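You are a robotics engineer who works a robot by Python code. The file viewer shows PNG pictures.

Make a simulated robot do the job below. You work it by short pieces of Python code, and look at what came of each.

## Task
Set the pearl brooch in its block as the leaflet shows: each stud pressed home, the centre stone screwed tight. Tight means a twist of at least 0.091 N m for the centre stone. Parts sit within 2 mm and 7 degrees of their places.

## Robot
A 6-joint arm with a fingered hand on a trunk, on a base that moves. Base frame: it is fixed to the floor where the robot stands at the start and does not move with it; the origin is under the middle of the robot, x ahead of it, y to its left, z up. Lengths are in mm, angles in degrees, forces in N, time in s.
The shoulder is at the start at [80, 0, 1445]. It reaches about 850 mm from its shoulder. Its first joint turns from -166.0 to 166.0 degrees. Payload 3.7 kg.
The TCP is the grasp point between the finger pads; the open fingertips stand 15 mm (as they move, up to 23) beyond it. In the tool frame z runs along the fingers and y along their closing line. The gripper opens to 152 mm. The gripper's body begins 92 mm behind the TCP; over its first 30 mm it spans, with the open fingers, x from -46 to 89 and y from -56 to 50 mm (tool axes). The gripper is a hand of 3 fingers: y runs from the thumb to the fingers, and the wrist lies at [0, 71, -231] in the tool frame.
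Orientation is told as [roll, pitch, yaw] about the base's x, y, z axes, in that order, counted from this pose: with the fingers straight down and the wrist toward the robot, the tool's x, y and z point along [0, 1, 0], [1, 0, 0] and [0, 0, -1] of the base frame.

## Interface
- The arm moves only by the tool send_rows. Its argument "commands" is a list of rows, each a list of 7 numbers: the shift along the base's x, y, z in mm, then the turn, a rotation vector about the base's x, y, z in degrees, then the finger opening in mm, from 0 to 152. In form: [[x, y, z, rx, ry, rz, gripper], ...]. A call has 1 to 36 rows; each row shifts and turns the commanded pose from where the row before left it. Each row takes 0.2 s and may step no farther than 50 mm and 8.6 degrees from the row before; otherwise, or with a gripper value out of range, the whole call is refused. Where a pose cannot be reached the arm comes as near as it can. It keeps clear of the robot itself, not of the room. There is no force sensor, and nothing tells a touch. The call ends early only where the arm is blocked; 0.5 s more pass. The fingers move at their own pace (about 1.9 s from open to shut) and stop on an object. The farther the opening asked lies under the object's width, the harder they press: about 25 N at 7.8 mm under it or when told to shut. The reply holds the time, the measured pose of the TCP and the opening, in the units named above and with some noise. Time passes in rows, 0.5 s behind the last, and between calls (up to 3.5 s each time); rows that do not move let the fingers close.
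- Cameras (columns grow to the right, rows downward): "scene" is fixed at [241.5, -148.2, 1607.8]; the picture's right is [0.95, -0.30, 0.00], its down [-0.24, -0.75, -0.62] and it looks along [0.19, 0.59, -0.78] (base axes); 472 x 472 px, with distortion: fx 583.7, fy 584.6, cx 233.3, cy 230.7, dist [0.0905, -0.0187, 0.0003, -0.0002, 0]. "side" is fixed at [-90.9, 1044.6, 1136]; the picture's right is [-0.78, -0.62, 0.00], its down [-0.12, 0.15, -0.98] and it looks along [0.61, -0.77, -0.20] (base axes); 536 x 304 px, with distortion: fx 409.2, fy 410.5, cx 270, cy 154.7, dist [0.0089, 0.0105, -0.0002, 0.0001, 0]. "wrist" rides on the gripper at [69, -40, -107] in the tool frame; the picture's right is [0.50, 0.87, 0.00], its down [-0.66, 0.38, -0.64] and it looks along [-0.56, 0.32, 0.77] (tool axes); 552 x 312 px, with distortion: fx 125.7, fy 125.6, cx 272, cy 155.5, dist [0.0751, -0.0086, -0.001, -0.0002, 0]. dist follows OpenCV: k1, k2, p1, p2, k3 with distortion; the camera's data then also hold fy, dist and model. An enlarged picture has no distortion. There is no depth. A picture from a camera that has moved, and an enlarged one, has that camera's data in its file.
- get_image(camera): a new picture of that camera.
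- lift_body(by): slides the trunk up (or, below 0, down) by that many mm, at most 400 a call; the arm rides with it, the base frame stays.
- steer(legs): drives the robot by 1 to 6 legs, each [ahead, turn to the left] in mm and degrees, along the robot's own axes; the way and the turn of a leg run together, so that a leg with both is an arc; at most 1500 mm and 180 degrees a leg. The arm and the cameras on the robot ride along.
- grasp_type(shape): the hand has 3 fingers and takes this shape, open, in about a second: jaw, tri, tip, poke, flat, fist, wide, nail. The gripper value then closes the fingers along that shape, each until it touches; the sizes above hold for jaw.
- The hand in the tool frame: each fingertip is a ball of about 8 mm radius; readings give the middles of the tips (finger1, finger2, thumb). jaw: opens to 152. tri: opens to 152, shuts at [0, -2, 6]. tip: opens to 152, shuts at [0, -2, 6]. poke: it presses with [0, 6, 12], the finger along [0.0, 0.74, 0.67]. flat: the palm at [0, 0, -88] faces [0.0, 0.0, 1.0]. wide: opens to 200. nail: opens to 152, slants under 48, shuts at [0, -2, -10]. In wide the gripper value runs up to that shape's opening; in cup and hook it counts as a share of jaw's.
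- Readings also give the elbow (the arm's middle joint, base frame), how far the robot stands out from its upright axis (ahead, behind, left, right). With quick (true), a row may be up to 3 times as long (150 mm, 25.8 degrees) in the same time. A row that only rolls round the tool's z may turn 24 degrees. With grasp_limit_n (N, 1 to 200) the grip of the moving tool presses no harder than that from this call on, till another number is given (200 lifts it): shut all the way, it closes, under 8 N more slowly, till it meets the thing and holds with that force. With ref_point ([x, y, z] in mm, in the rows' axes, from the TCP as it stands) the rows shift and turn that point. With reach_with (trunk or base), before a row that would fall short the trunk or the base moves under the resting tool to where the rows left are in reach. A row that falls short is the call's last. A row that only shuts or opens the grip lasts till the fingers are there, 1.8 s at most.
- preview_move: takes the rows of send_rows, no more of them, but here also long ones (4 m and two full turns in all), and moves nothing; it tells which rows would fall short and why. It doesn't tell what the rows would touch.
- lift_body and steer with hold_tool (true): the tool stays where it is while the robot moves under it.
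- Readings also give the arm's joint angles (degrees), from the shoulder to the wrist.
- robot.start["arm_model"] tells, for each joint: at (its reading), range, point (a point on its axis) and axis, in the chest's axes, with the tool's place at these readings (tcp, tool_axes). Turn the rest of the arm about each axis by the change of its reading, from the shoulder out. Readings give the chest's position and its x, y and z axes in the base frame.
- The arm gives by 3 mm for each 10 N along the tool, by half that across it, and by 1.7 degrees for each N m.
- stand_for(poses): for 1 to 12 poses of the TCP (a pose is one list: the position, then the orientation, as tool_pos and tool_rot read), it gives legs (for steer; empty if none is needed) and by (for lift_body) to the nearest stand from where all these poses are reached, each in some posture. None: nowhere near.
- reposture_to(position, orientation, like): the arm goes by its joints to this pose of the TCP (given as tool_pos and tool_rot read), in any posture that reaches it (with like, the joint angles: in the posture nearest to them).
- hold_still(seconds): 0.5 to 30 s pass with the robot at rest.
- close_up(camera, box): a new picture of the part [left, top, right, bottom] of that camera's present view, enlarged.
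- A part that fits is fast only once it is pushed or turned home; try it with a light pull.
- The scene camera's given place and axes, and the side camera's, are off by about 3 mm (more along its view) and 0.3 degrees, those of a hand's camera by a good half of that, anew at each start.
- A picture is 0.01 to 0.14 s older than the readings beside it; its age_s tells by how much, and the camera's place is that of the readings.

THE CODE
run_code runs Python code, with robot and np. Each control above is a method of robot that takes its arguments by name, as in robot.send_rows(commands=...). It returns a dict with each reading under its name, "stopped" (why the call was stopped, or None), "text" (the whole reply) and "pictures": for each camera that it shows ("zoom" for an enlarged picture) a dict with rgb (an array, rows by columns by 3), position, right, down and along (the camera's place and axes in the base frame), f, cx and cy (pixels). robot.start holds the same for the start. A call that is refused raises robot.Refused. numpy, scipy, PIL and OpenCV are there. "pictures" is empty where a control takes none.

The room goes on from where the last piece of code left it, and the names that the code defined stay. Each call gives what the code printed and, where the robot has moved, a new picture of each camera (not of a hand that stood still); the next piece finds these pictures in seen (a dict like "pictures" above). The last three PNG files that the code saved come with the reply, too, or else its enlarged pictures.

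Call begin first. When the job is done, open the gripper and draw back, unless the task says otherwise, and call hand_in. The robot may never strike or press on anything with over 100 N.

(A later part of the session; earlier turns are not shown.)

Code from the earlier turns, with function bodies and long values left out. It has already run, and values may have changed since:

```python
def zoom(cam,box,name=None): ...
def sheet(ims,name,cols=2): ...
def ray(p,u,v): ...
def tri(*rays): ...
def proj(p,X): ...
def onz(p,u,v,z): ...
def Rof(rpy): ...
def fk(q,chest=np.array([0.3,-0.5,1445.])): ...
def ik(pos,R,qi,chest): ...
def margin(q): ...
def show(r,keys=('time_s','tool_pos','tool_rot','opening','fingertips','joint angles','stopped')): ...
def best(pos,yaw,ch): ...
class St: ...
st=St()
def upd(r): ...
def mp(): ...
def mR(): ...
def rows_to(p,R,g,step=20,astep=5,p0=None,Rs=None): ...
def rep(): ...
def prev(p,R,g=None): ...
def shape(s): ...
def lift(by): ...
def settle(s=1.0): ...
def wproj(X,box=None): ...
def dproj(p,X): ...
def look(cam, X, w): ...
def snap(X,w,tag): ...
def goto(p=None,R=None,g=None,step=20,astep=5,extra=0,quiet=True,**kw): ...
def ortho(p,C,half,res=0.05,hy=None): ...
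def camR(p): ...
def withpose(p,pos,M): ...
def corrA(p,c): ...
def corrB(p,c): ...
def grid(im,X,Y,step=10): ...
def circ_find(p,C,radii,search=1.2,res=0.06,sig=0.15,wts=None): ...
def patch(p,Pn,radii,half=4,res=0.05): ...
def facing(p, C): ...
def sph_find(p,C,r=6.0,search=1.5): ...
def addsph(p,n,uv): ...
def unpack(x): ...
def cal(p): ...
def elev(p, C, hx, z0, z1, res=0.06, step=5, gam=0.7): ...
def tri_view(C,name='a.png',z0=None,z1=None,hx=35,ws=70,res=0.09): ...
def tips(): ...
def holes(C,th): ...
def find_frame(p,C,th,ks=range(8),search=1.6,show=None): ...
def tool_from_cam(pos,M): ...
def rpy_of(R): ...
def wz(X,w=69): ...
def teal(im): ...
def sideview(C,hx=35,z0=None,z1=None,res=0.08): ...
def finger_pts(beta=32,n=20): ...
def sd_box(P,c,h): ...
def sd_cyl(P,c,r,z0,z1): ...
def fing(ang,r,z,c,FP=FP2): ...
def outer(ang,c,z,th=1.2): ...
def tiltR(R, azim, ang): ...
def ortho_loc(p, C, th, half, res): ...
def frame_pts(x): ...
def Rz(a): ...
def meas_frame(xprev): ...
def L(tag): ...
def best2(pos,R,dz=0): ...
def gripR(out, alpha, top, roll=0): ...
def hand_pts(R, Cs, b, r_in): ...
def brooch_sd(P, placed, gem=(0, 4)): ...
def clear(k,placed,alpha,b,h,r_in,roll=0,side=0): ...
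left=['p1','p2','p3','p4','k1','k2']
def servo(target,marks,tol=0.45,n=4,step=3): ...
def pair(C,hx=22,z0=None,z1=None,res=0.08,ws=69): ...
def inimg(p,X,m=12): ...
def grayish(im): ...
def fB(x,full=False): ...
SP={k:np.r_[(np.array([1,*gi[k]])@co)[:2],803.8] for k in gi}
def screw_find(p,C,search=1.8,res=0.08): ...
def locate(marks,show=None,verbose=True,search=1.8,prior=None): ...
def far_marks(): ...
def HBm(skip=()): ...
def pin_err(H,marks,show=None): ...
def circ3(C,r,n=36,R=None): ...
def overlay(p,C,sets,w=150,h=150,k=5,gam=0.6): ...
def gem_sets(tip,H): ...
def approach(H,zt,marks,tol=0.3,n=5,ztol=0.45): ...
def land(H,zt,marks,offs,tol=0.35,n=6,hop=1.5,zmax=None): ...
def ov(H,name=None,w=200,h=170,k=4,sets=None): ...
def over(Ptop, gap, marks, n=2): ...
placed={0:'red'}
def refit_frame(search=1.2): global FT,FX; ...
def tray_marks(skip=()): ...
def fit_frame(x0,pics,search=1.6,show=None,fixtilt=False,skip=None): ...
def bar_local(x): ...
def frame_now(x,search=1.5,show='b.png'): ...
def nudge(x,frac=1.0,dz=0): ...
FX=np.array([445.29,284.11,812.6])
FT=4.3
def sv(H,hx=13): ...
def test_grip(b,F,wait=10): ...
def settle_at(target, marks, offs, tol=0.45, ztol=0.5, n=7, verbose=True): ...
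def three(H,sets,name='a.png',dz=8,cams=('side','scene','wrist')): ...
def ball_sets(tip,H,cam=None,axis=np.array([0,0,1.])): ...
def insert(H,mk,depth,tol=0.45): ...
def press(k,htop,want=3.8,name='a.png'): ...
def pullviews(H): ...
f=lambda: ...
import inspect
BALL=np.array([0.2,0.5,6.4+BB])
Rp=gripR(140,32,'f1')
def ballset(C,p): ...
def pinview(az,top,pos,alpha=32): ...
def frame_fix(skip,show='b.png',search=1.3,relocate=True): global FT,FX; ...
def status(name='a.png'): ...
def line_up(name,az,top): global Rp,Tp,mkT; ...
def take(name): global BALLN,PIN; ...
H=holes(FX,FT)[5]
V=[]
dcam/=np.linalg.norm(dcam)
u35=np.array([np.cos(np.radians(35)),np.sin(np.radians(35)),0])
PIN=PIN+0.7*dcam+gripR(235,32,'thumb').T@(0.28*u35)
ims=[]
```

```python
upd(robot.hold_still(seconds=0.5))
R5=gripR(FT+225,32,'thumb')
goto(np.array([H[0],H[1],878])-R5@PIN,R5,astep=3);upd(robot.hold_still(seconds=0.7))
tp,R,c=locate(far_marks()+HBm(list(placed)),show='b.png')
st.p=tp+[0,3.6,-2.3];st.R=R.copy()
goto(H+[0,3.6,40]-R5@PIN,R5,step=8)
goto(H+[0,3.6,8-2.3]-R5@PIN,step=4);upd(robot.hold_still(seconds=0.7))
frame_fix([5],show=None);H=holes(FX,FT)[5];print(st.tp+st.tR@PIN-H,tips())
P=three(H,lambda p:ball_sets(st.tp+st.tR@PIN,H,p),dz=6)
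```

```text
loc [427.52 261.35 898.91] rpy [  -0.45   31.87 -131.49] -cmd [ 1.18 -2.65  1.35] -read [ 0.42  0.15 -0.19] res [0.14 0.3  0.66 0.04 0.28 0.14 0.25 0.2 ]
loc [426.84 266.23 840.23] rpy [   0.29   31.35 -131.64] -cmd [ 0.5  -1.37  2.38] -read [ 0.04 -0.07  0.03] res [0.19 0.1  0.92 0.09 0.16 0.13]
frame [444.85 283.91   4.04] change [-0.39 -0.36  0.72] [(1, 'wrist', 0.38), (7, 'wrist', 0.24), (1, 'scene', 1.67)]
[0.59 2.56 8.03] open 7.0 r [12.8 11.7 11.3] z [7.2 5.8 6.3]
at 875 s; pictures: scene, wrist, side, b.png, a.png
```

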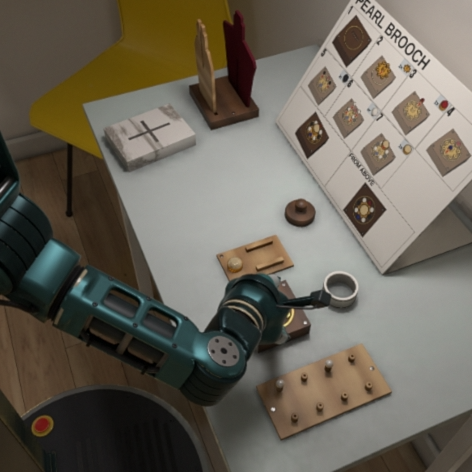

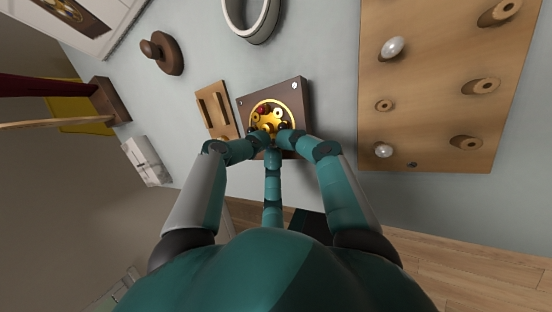

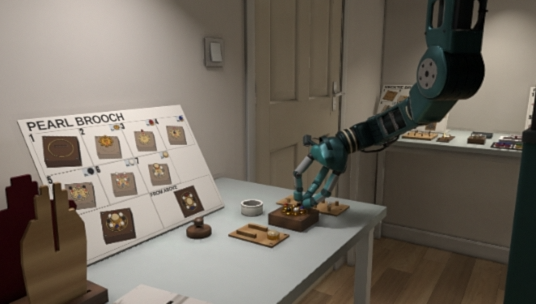

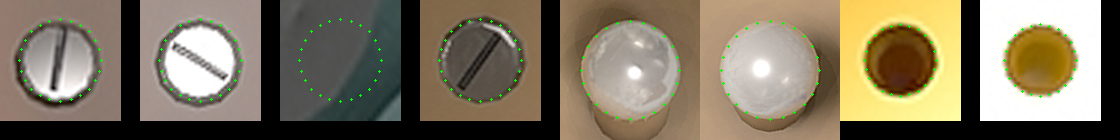

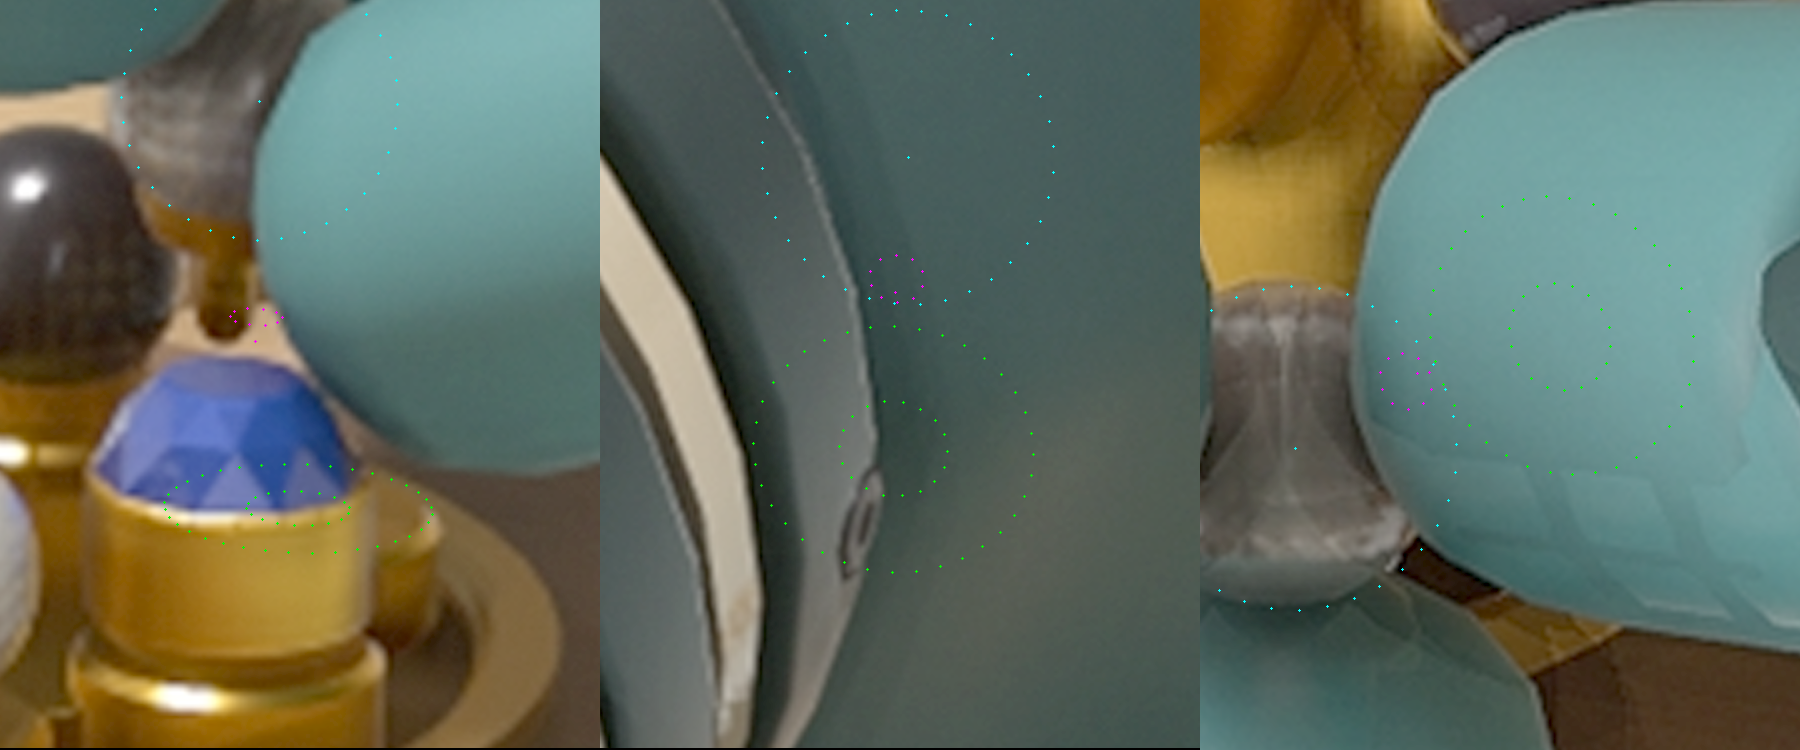

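```python
FX=np.array([445.24,284.27,812.6]);FT=3.316;H=holes(FX,FT)[5]
print(st.r['tool_rot'])
goto(st.p+[-0.5,-2.2,6],step=2);upd(robot.hold_still(seconds=0.7));print(st.r['tool_rot'])
tp,R,c=locate(far_marks()+HBm(list(placed)+[5]),show='b.png');print(tp+R@PIN-H,tips())
T=tp+R@PIN
P=three(T,lambda p:ball_sets(T,H,p)+ballset(tp+R@BALL,p)[:1],dz=4,cams=('side','wrist'))
```

```text
[0.1, 31.6, -131.8]
[0.1, 31.6, -131.8]
loc [425.92 264.21 845.34] rpy [   0.43   31.33 -131.71] -cmd [ 0.08 -1.18  1.49] -read [ 1.32  0.61 -1.16] res [0.42 0.13 0.19 0.07 0.06 0.07 0.21 0.08]
[-0.47 -0.05 13.14] open 7.0 r [12.8 11.7 11.3] z [7.2 5.8 6.3]
at 876 s; pictures: scene, wrist, side, b.png, a.png
```

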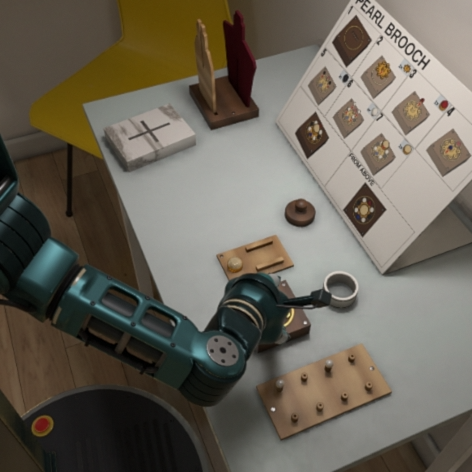

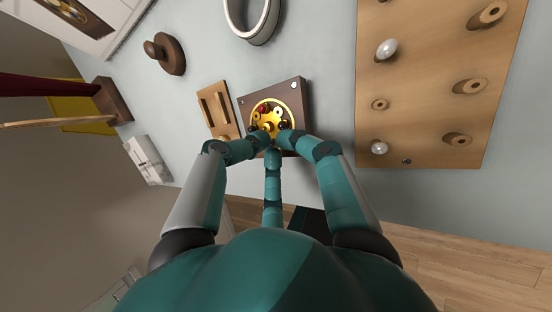

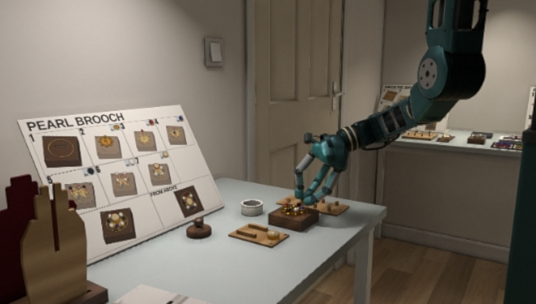

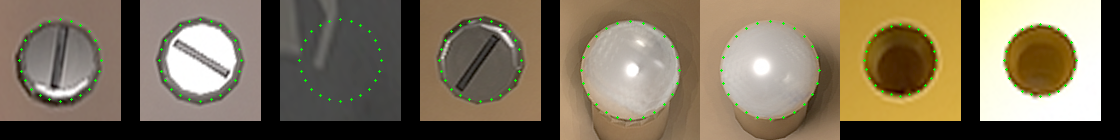

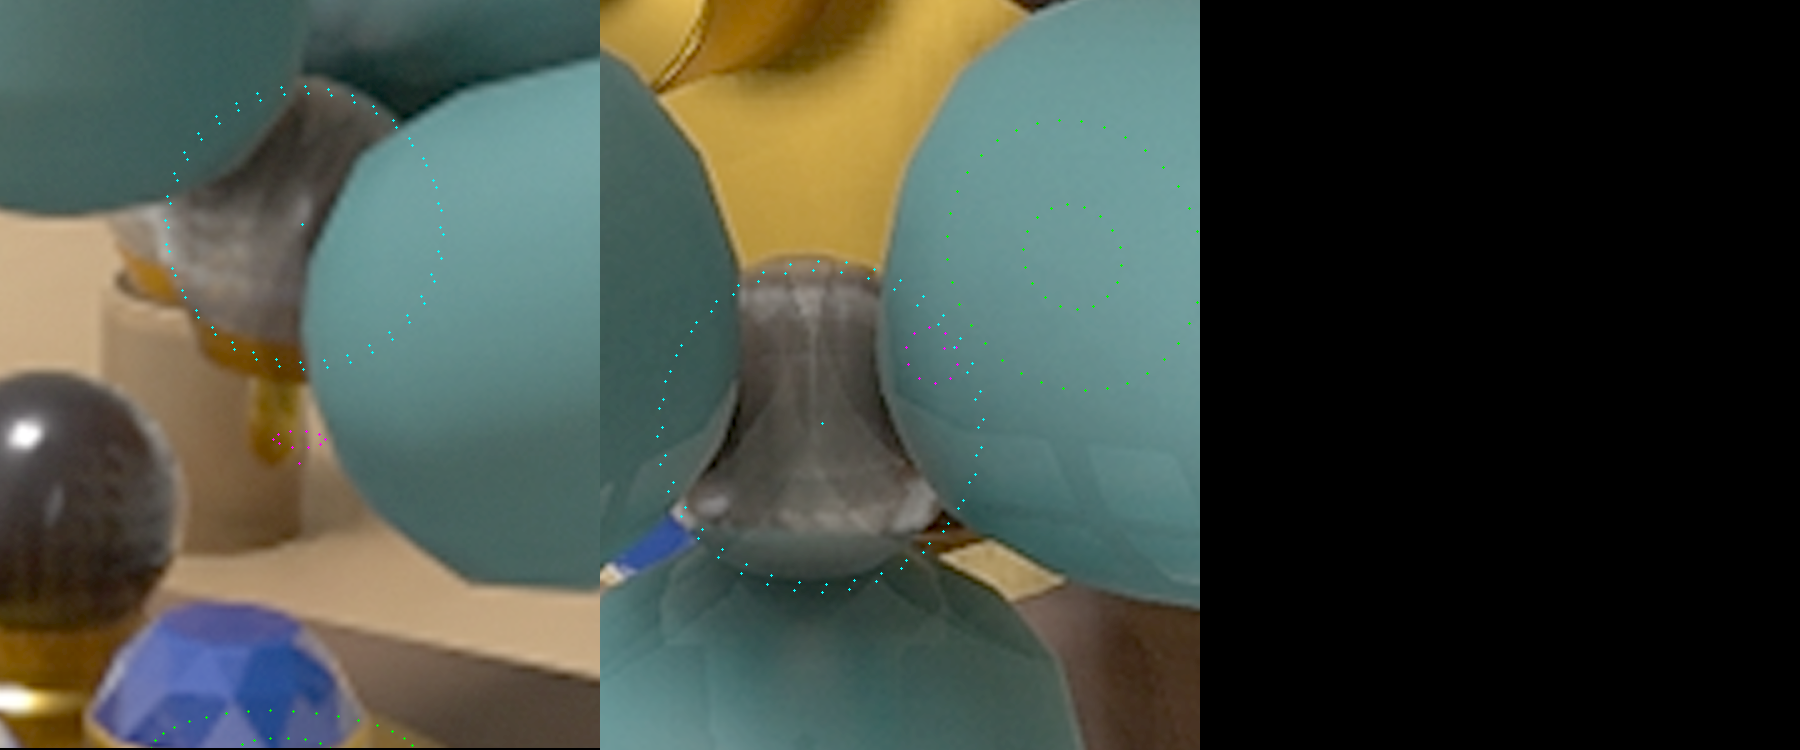

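```python
ls=inspect.getsource(locate).replace("if r>3 and not grayish(im): continue","if r>3 and (not grayish(im) or not brown_round(im)): continue")
def brown_round(im):
    n=im.shape[0];yy,xx=np.mgrid[:n,:n];rr=np.hypot(yy-n/2,xx-n/2)/(n/2);m=(rr>0.83)&(rr<0.99)
    a=im[m].astype(float);return np.mean(a[:,0]>a[:,2]*1.08+2)>0.7
exec(ls)
tp,R,c=locate(far_marks()+HBm(list(placed)+[5]),show='b.png')
BALL5=BALL+[0,-0.35,0.16]
PIN=PIN+R.T@(1.2*u35)
T=tp+R@PIN;print(T-H)
def pinsets(T,p,Cb):
    q,Bm=facing(p,T)
    return [(T,(255,0,255)),(circ3(T+[0,0,1.1],1.1,10,Bm.T),(255,0,255)),(circ3(Cb,5.85,36,Bm.T),(0,255,255)),(circ3(H,2.2,18),(0,255,0)),(circ3(H,5.7),(0,255,0))]
P=three(T,lambda p:pinsets(T,p,tp+R@BALL5),dz=4,cams=('side','wrist'))
```

```text
loc [425.97 263.92 845.73] rpy [   0.08   31.41 -131.82] -cmd [ 0.13 -1.48  1.87] -read [ 1.37  0.32 -0.77] res [0.19 0.12 0.07 0.15 0.09 0.1  0.13]
[ 0.51  0.44 13.52]
at 876 s; pictures: b.png, a.png
```

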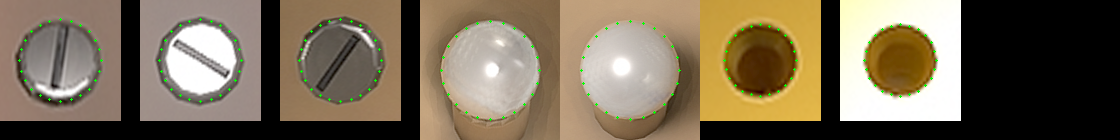

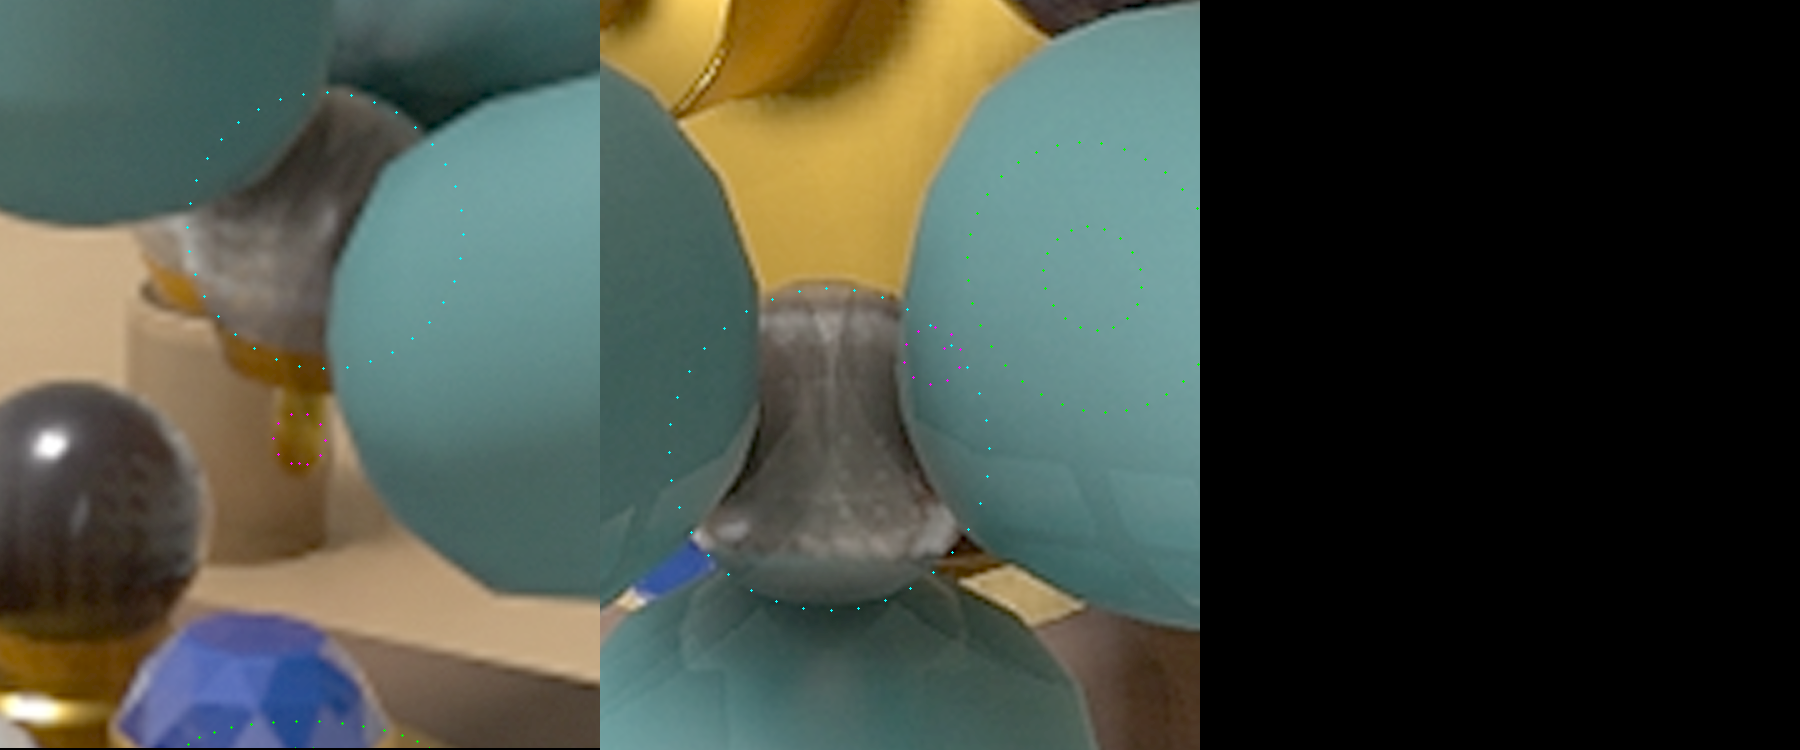

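```python
u125=np.array([np.cos(np.radians(125)),np.sin(np.radians(125)),0])
PIN=PIN+R.T@(0.3*u125+[0,0,-0.4])
mk=far_marks()+HBm(list(placed)+[5])
of=[tp-st.p]
goto(H+[0,0,7.5]-R@PIN-of[0],step=2.5);upd(robot.hold_still(seconds=0.5))
e=pin_err(H,mk);print(tips());of.append(st.tp-st.p);T=st.tp+st.tR@PIN
P=three(T,lambda p:pinsets(T,p,st.tp+st.tR@BALL5),dz=2,cams=('side','wrist'))
```

```text
loc [425.04 262.13 840.71] rpy [   0.13   31.47 -131.79] -cmd [-0.46 -2.58  2.48] -read [ 0.14 -0.77  0.51] res [0.17 0.1  0.1  0.17 0.11 0.12 0.14]
   pin - hole [-0.56 -1.1   8.12]
open 7.0 r [12.8 11.7 11.3] z [7.2 5.8 6.3]
at 878 s; pictures: scene, wrist, side, a.png
```

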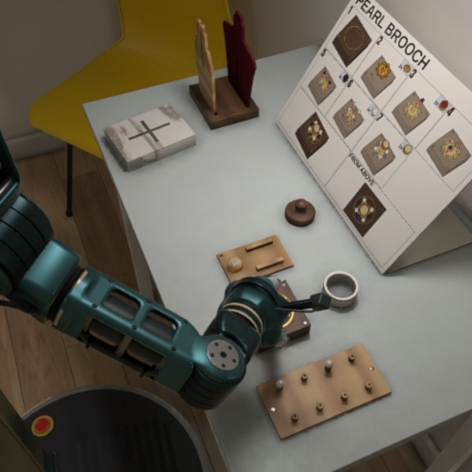

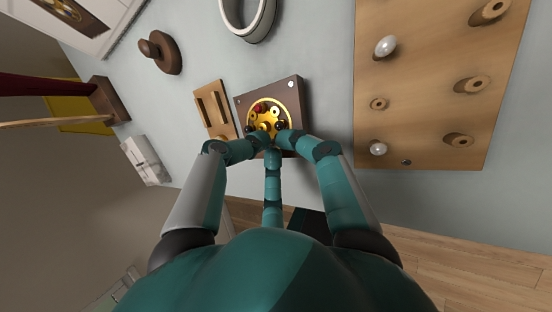

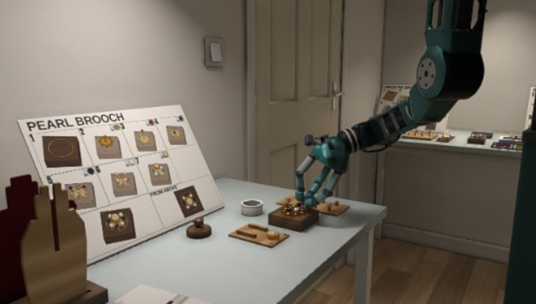

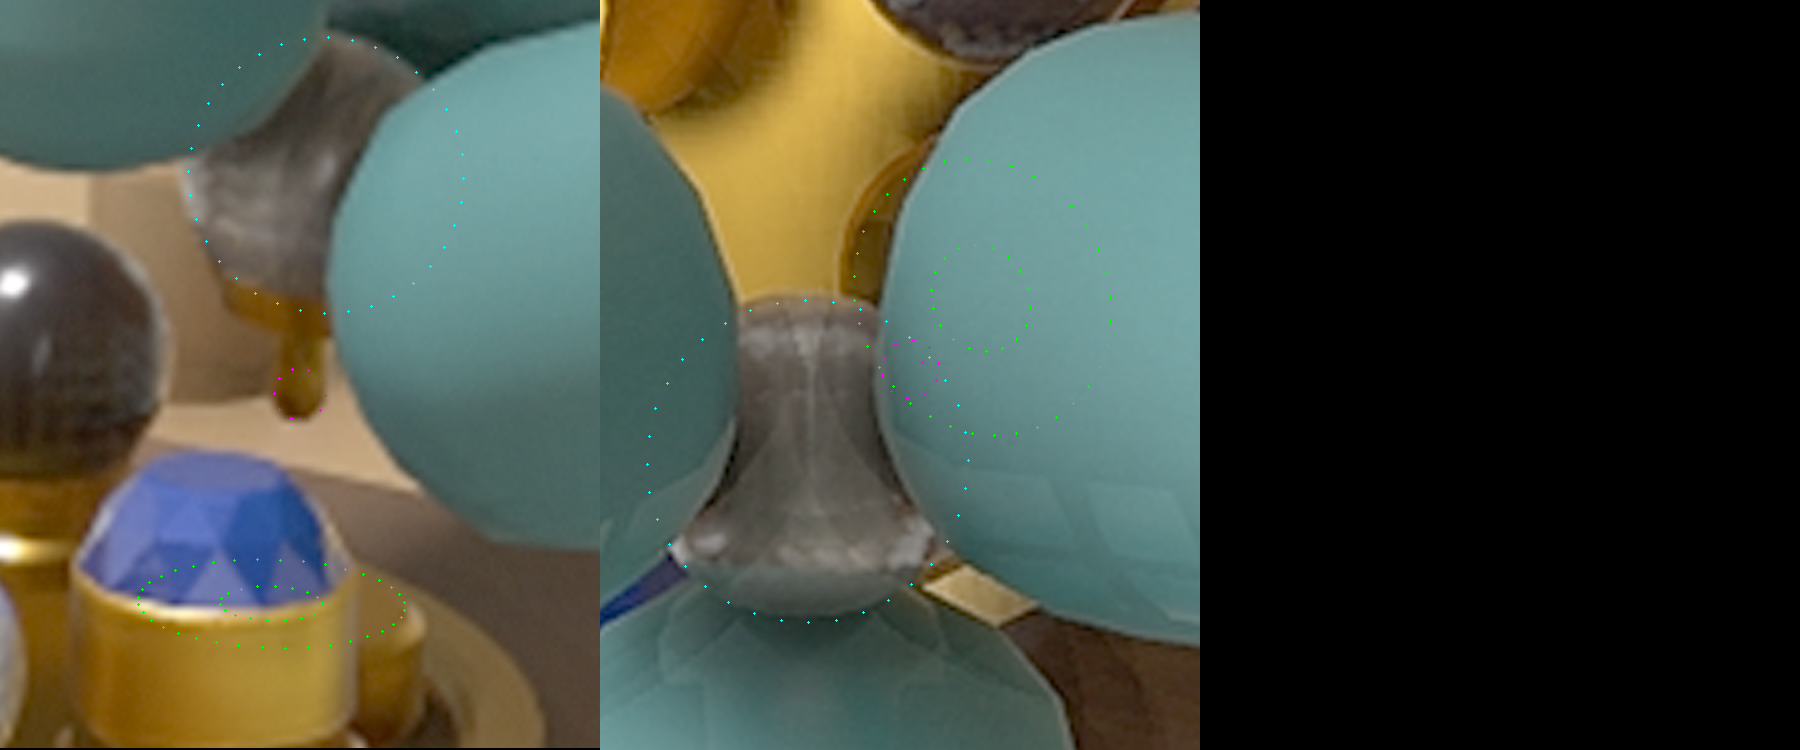

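```python
def gold_round(im):
    n=im.shape[0];yy,xx=np.mgrid[:n,:n];rr=np.hypot(yy-n/2,xx-n/2)/(n/2);m=(rr>0.75)&(rr<0.99)
    a=im[m].astype(float);return np.mean((a[:,0]>a[:,2]*1.2+4)|(a[:,0]>235))>0.85
fs=inspect.getsource(frame_fix).replace("O.append((k,Pn,p['cam']));ims.append(patch(p,Pn,[2.2],3.4,0.06))","im=patch(p,Pn,[2.2],3.4,0.06)\n            if gold_round(im): O.append((k,Pn,p['cam']));ims.append(im)")
exec(fs)
def insert2(k,of,depth=2.6,tol=0.55,n=12,skip=None):
    global H
    skip=[k] if skip is None else skip
    for it in range(n):
        e=st.tp+st.tR@PIN-H;w=0.65**np.arange(len(of))[::-1];o=(np.array(of)*w[:,None]).sum(0)/w.sum();lat=np.linalg.norm(e[:2])
        if e[2]<-depth+0.5: return True
        if e[2]>3.5: want=H+[0,0,2.0]-st.tR@PIN-o
        elif e[2]>-0.4 and lat>tol:
            want=H+[0,0,1.3]-st.tR@PIN-o
            if np.linalg.norm(want-st.p)<0.35: goto(want+[0,0,0.8])
        elif lat>1.2: print('off');return False
        else:
            want=H+[0,0,max(-depth,e[2]-1.8)]-st.tR@PIN-o;want[:2]=0.5*(want[:2]+st.p[:2]-0.5*e[:2])
        goto(want,step=1.2 if e[2]>3.5 else 0.6);upd(robot.hold_still(seconds=0.5))
        locate(far_marks(),verbose=False);frame_fix(skip,show=None,relocate=False);H=holes(FX,FT)[k];of.append(st.tp-st.p)
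        print('   pin - hole',(st.tp+st.tR@PIN-H).round(2),'true-cmd',of[-1].round(2),tips())
    return False
print(insert2(5,of))
T=st.tp+st.tR@PIN
P=three(T,lambda p:pinsets(T,p,st.tp+st.tR@BALL5),dz=7,cams=('side','wrist'))
```

```text
frame [445.04 284.25   3.35] change [-0.2  -0.02  0.03] [(1, 'wrist', 0.11), (7, 'wrist', 0.11)]
   pin - hole [0.91 0.63 1.23] true-cmd [ 0.47 -1.52  1.47] open 7.1 r [12.8 11.7 11.3] z [7.2 5.8 6.3]
frame [445.08 284.28   3.32] change [ 0.04  0.03 -0.03] [(1, 'wrist', 0.07), (7, 'wrist', 0.07)]
   pin - hole [-0.41 -0.07  1.29] true-cmd [-0.23 -1.91  1.86] open 7.1 r [12.8 11.7 11.3] z [7.2 5.8 6.3]
frame [445.1  284.34   3.35] change [0.02 0.06 0.03] [(1, 'wrist', 0.06), (7, 'wrist', 0.07)]
   pin - hole [ 0.44 -0.36 -0.38] true-cmd [ 0.44 -2.18  1.99] open 7.1 r [12.8 11.7 11.3] z [7.2 5.8 6.3]
frame [445.05 284.27   3.36] change [-0.05 -0.07  0.01] [(1, 'wrist', 0.07), (7, 'wrist', 0.07)]
   pin - hole [-0.36 -0.13  1.15] true-cmd [-0.25 -2.22  1.77] open 7.1 r [12.8 11.7 11.3] z [7.2 5.8 6.3]
frame [445.04 284.32   3.36] change [-0.01  0.05 -0.  ] [(1, 'wrist', 0.07), (7, 'wrist', 0.07)]
   pin - hole [ 0.43 -0.34 -0.05] true-cmd [ 0.35 -2.38  2.46] open 7.1 r [12.8 11.7 11.3] z [7.2 5.8 6.3]
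frame [445.09 284.32   3.35] change [ 0.05 -0.01 -0.01] [(1, 'wrist', 0.07), (7, 'wrist', 0.07)]
   pin - hole [0.76 0.53 0.86] true-cmd [ 0.95 -1.67  1.65] open 7.1 r [12.8 11.7 11.3] z [7.2 5.8 6.3]
frame [445.04 284.33   3.34] change [-0.05  0.01 -0.01] [(1, 'wrist', 0.06), (7, 'wrist', 0.06)]
   pin - hole [0.04 0.06 1.45] true-cmd [ 0.41 -1.95  2.07] open 7.1 r [12.8 11.7 11.3] z [7.2 5.8 6.3]
frame [445.1  284.33   3.32] change [ 0.06 -0.   -0.02] [(1, 'wrist', 0.07), (7, 'wrist', 0.07)]
   pin - hole [-0.23  0.55  0.21] true-cmd [ 0.23 -1.41  2.54] open 7.1 r [12.8 11.7 11.3] z [7.2 5.8 6.3]
frame [445.11 284.34   3.32] change [0.01 0.01 0.  ] [(1, 'wrist', 0.06), (7, 'wrist', 0.06)]
   pin - hole [-0.6  -0.39  1.18] true-cmd [-0.23 -2.18  2.06] open 7.1 r [12.8 11.7 11.3] z [7.2 5.8 6.3]
frame [445.08 284.33   3.33] change [-0.03 -0.01  0.01] [(1, 'wrist', 0.09), (7, 'wrist', 0.09)]
   pin - hole [-0.17  0.54  2.64] true-cmd [-0.04 -1.35  3.49] open 7.1 r [12.8 11.7 11.3] z [7.2 5.8 6.3]
frame [445.11 284.35   3.33] change [ 0.03  0.02 -0.01] [(1, 'wrist', 0.07), (7, 'wrist', 0.07)]
   pin - hole [-0.48 -0.    1.71] true-cmd [-0.37 -1.72  3.02] open 7.1 r [12.8 11.7 11.3] z [7.2 5.8 6.3]
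frame [445.05 284.3    3.34] change [-0.06 -0.05  0.01] [(1, 'wrist', 0.09), (7, 'wrist', 0.08)]
   pin - hole [ 0.24 -0.09 -0.19] true-cmd [ 0.08 -1.85  2.65] open 7.1 r [12.8 11.7 11.3] z [7.2 5.8 6.3]
False
at 894 s; pictures: scene, wrist, side, a.png
```

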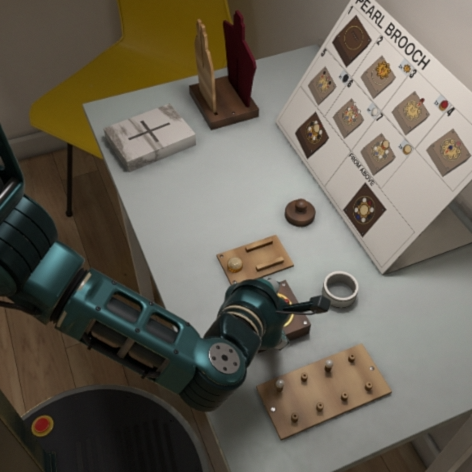

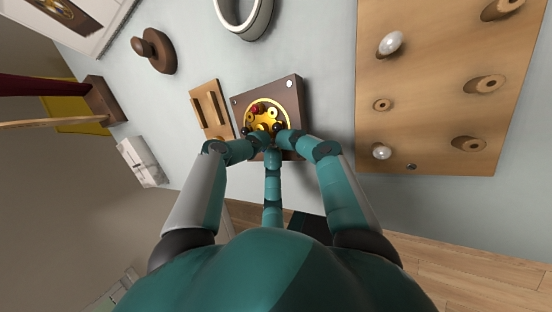

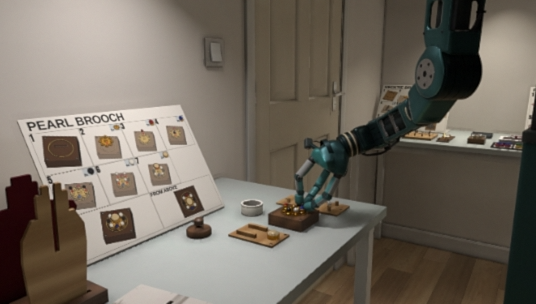

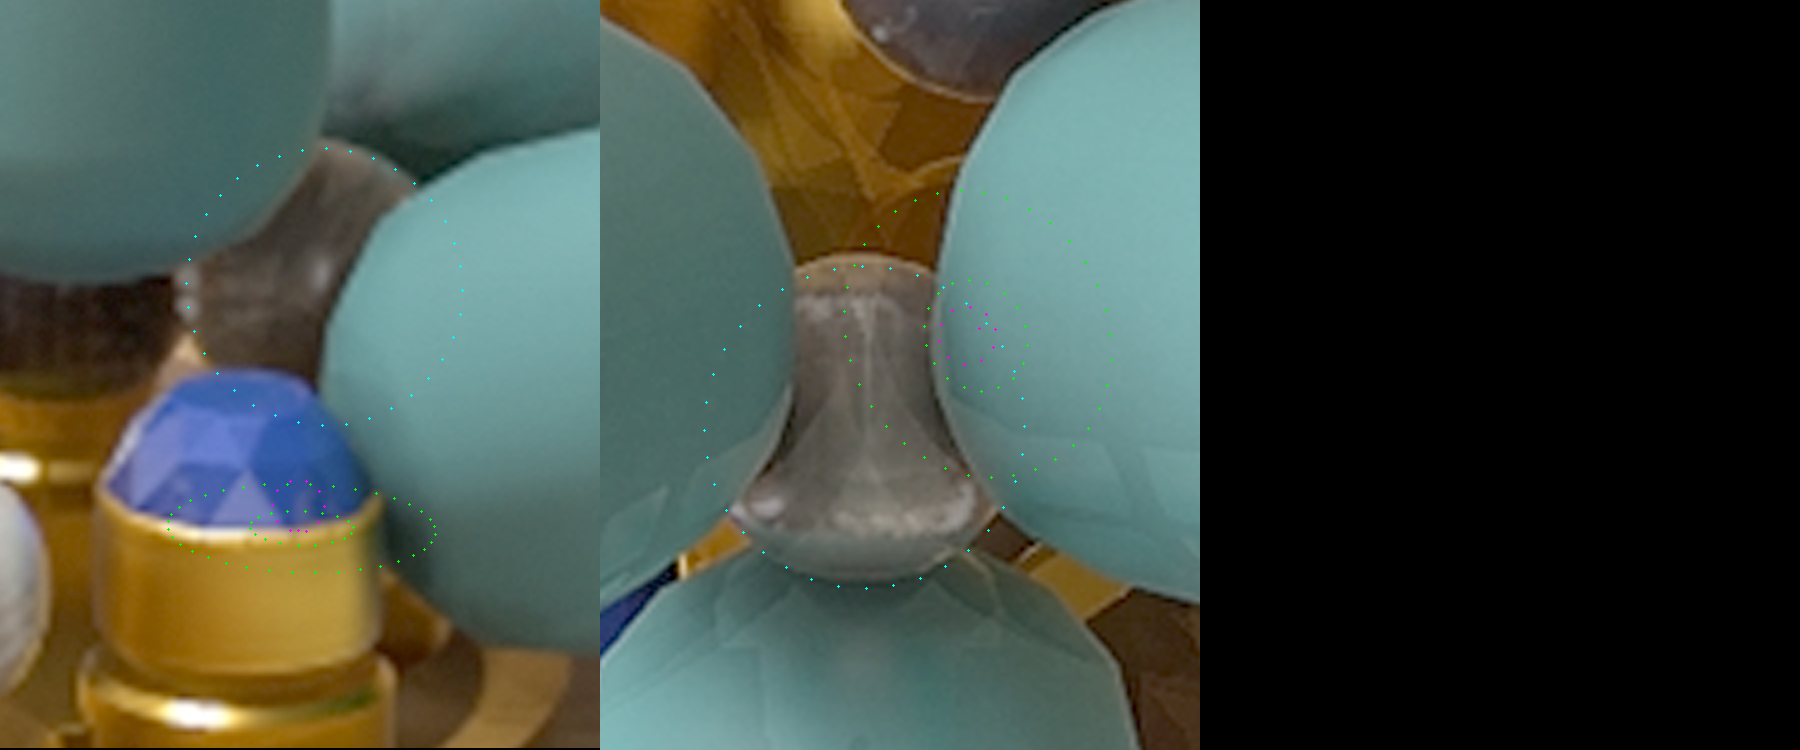

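```python
goto(st.p+[-0.45,-0.2,-2.6],step=0.6);upd(robot.hold_still(seconds=0.5))
locate(far_marks(),verbose=False);frame_fix([5],show=None,relocate=False);H=holes(FX,FT)[5]
T=st.tp+st.tR@PIN;print(T-H,tips(),st.tp-st.p)
P=three(T,lambda p:pinsets(T,p,st.tp+st.tR@BALL5),dz=7,cams=('side','wrist'))
```

```text
frame [445.14 284.33   3.34] change [0.1  0.04 0.01] [(1, 'wrist', 0.09), (7, 'wrist', 0.09)]
[-0.75 -0.42 -2.84] open 7.1 r [12.8 11.7 11.3] z [7.2 5.8 6.3] [-0.37 -1.94  2.6 ]
at 896 s; pictures: scene, wrist, side, a.png
```

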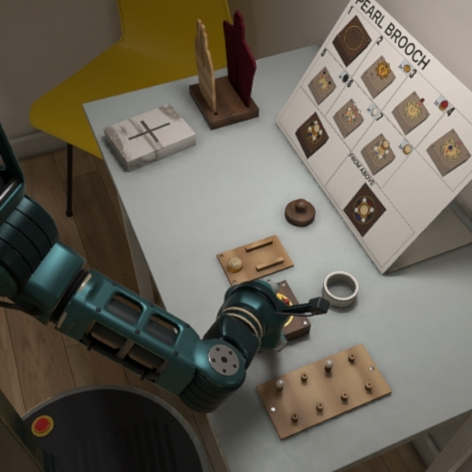

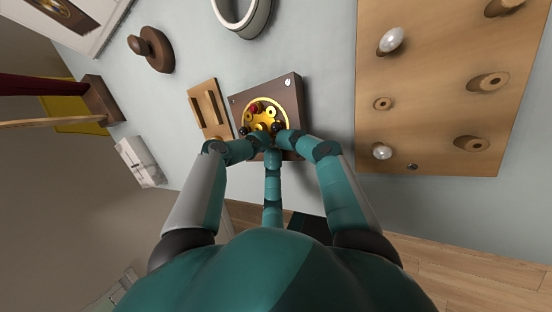

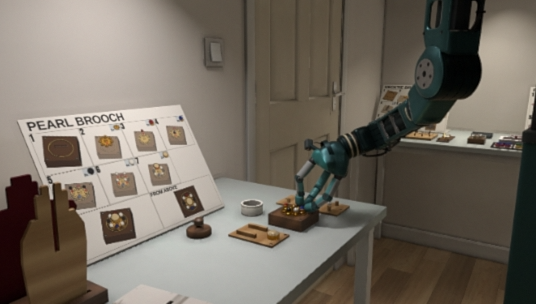

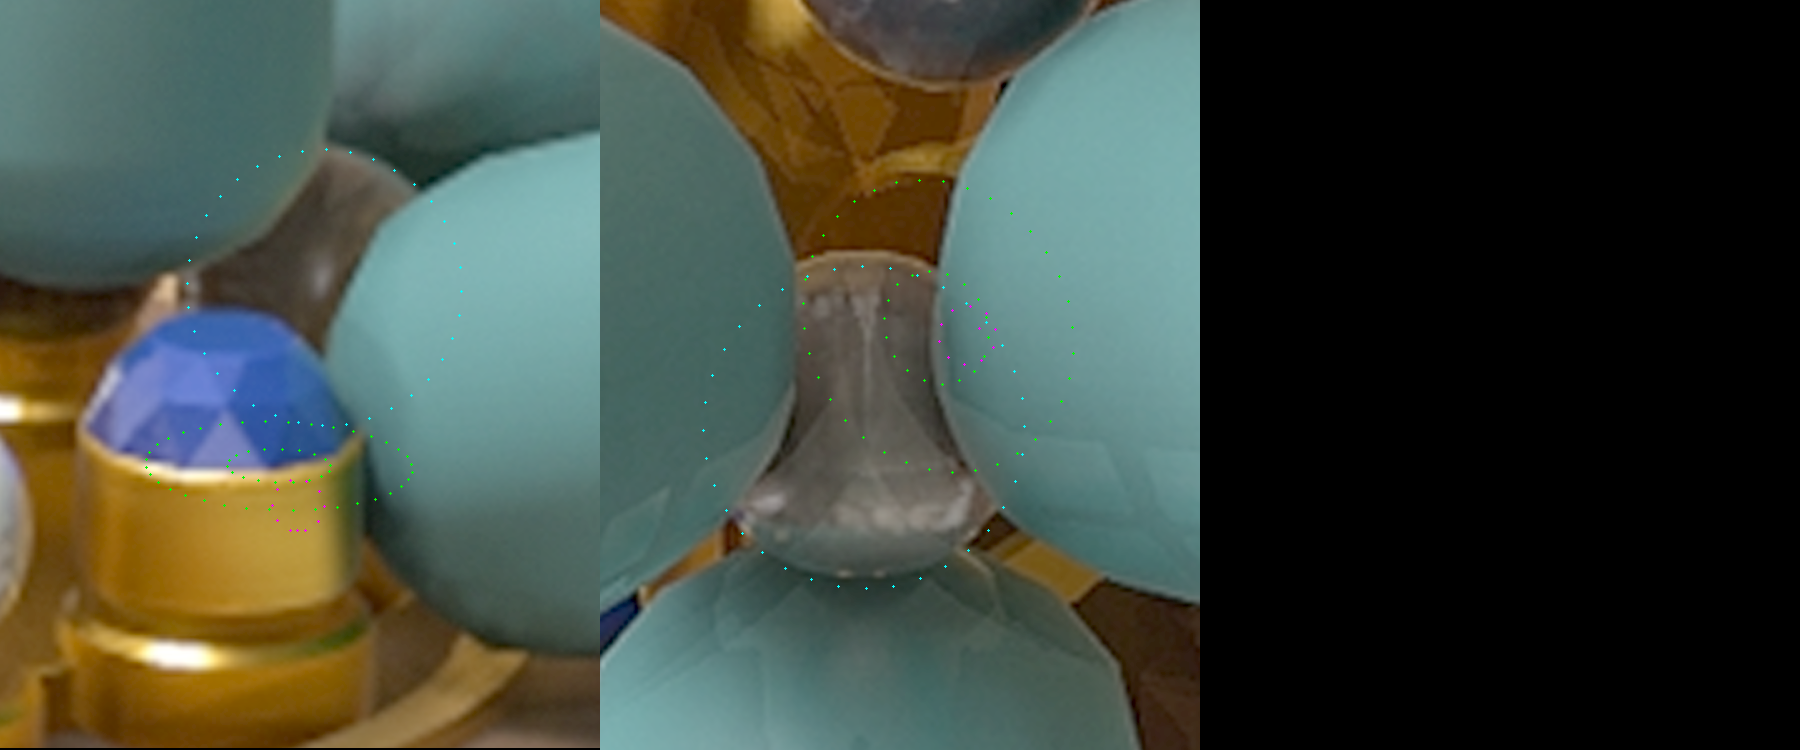

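```python
goto(st.p+[0.7,0.6,-0.6],step=0.4);upd(robot.hold_still(seconds=0.5))
locate(far_marks(),verbose=False);print(st.tp+st.tR@PIN-H,tips())
def release(k,name='b.png'):
    goto(g=13.5,extra=3);upd(robot.hold_still(seconds=0.8));print(tips());ims=[sv(H)]
    placed[k]='pearl'
    goto(st.p-6*st.R[:,2],step=1.0);upd(robot.hold_still(seconds=0.5));ims.append(sv(H))
    goto(st.p-30*st.R[:,2]+[0,0,15],step=5);upd(robot.hold_still(seconds=0.5));ims.append(sv(H));sheet(ims,name,3)
release(5)
goto([440,338,885],[0,0,-145]);shape('poke');st.g=0;upd(robot.hold_still(seconds=0.5))
frame_fix([],show=None);status()
```

```text
[-0.14  0.59 -3.9 ] open 7.1 r [13.3 11.7 11.3] z [5.9 5.8 6.3]
open 12.6 r [15.4 14.3 15. ] z [5.8 5.8 6.4]
loc [438.45 336.58 887.43] rpy [   0.5    -0.11 -144.95] -cmd [-1.55 -1.42  2.43] -read [ 0.75  0.88 -1.27] res [0.06 0.03 0.06 0.11 0.02 0.12]
frame [445.06 284.32   3.37] change [-0.08 -0.01  0.03] [(1, 'wrist', 0.13), (7, 'wrist', 0.07), (1, 'scene', 0.09), (7, 'scene', 0.11)]
at 908 s; pictures: scene, wrist, side, b.png, a.png
```

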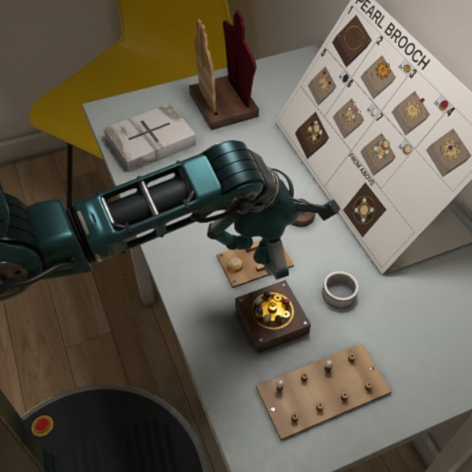

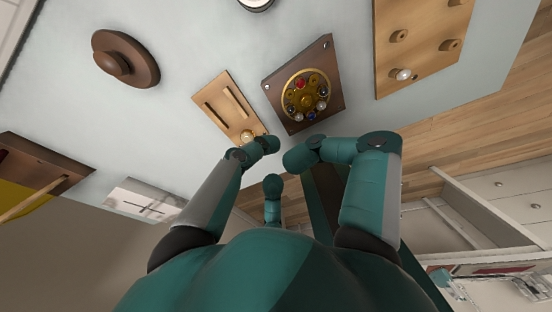

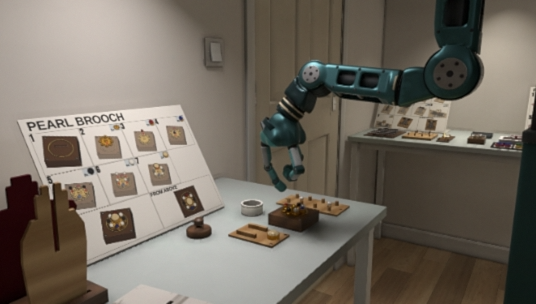

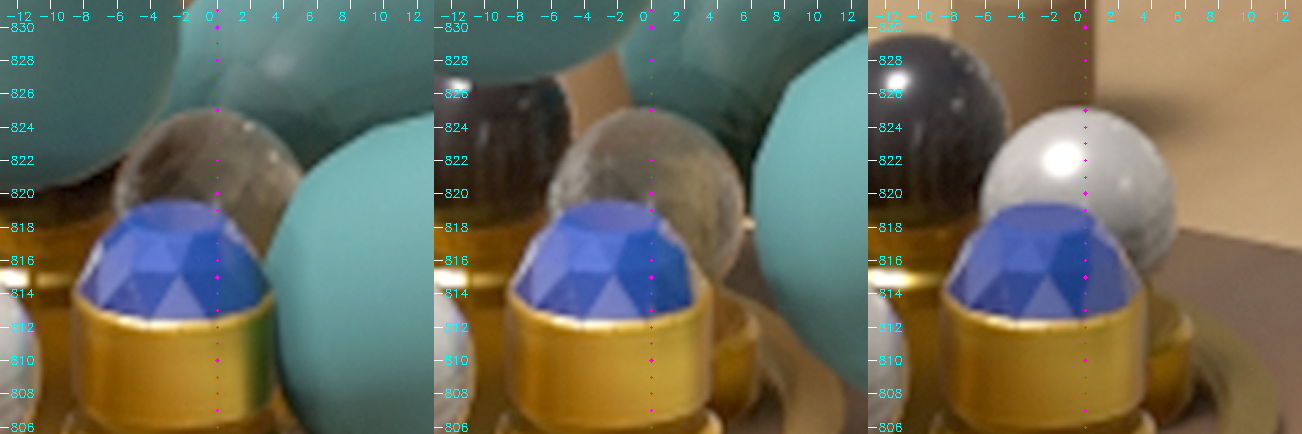

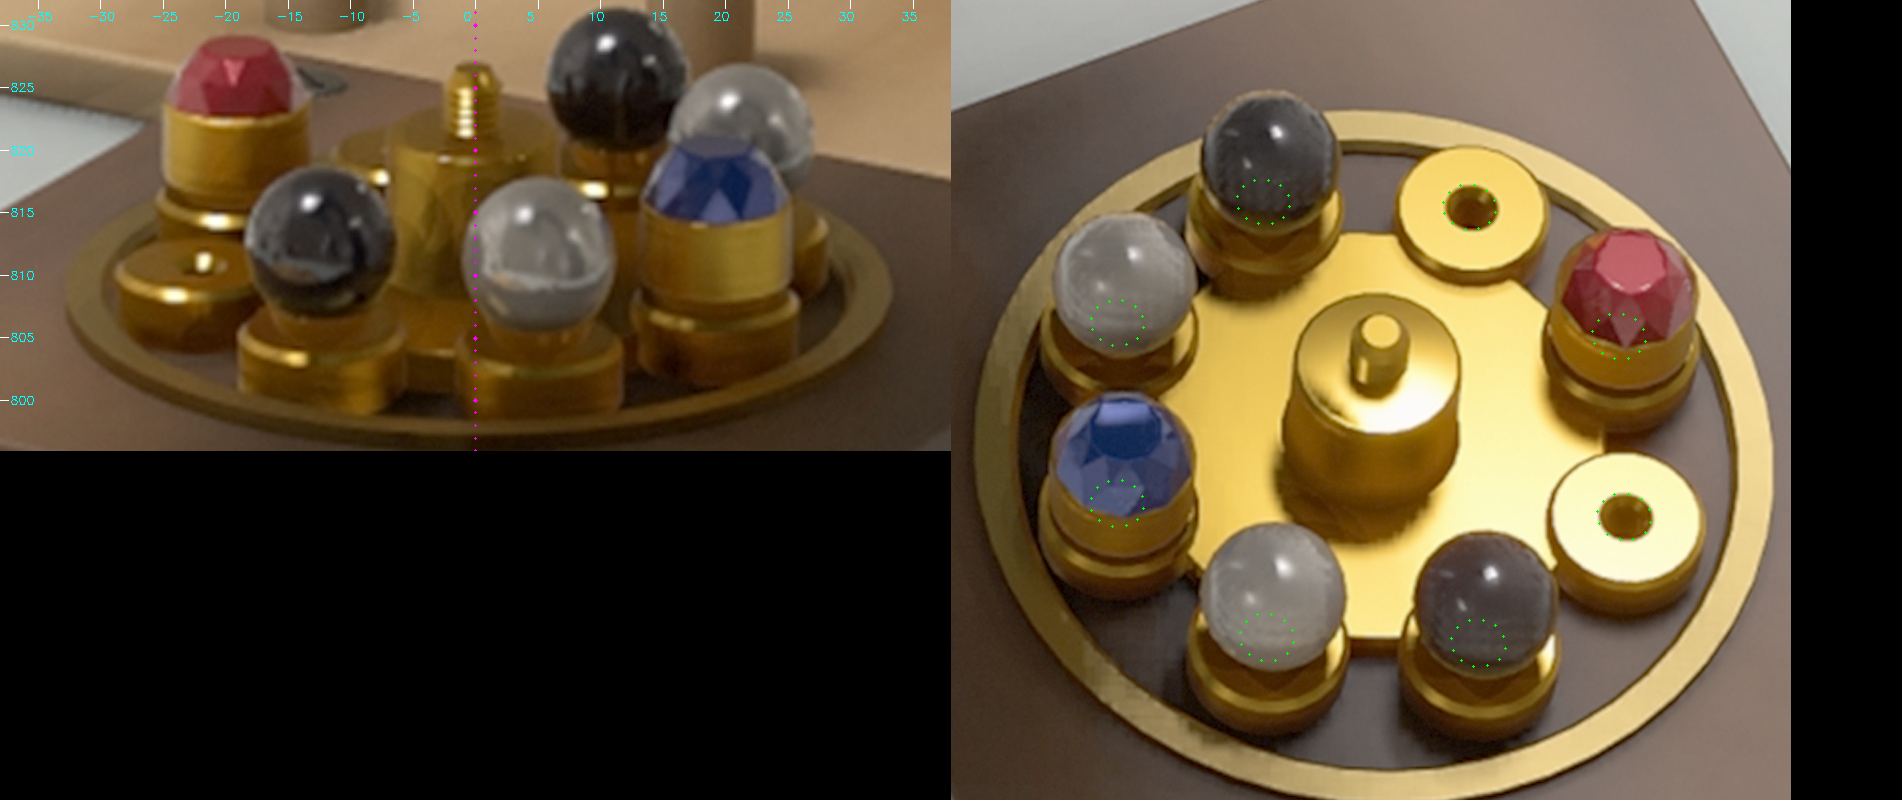

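```python
st.p=st.p+[-0.3,1.9,1.2];st.R=Rof([0.55,0,-145.1]);goto([440,338,880],[0,0,-145])
FX=np.array([445.2,284.3,812.6])
print(press(5,12.35,name='b.png'))
goto([440,338,880],[0,0,-145]);upd(robot.hold_still(seconds=0.5))
frame_fix([],show=None,search=1.6);status()
```

```text
off target [-0.19  0.25  3.6 ] true-cmd [ 0.01 -3.15  0.9 ]
  off target [ 0.03 -1.58  0.82] true-cmd [ 0.04 -4.72  1.72]
  off target [ 0.28 -0.62  0.07] true-cmd [ 0.31 -4.7   1.45]
  pressed 3.5 thumb - top [-0.72 -0.43 -3.03] give 0.5 mm ~ 2 N [-0.3, 0.8, 6.1]
  pressed 6.0 thumb - top [-0.17 -0.09 -3.73] give 2.3 mm ~ 8 N [-0.3, 0.5, 5.0]
  pressed 7.5 thumb - top [-0.22 -0.06 -3.49] give 4.0 mm ~ 13 N [-0.5, 0.7, 6.6]
True
loc [437.48 333.88 880.51] rpy [  -0.28   -0.   -145.02] -cmd [-2.52 -4.12  0.51] -read [ 0.98 -1.12  0.11] res [0.   0.01 0.07 0.08 0.06 0.16]
frame [445.72 284.18   5.47] change [ 0.52 -0.12  2.1 ] [(1, 'wrist', 0.13), (7, 'wrist', 0.02), (1, 'scene', 0.04), (7, 'scene', 0.13)]
at 927 s; pictures: scene, wrist, side, b.png, a.png
```

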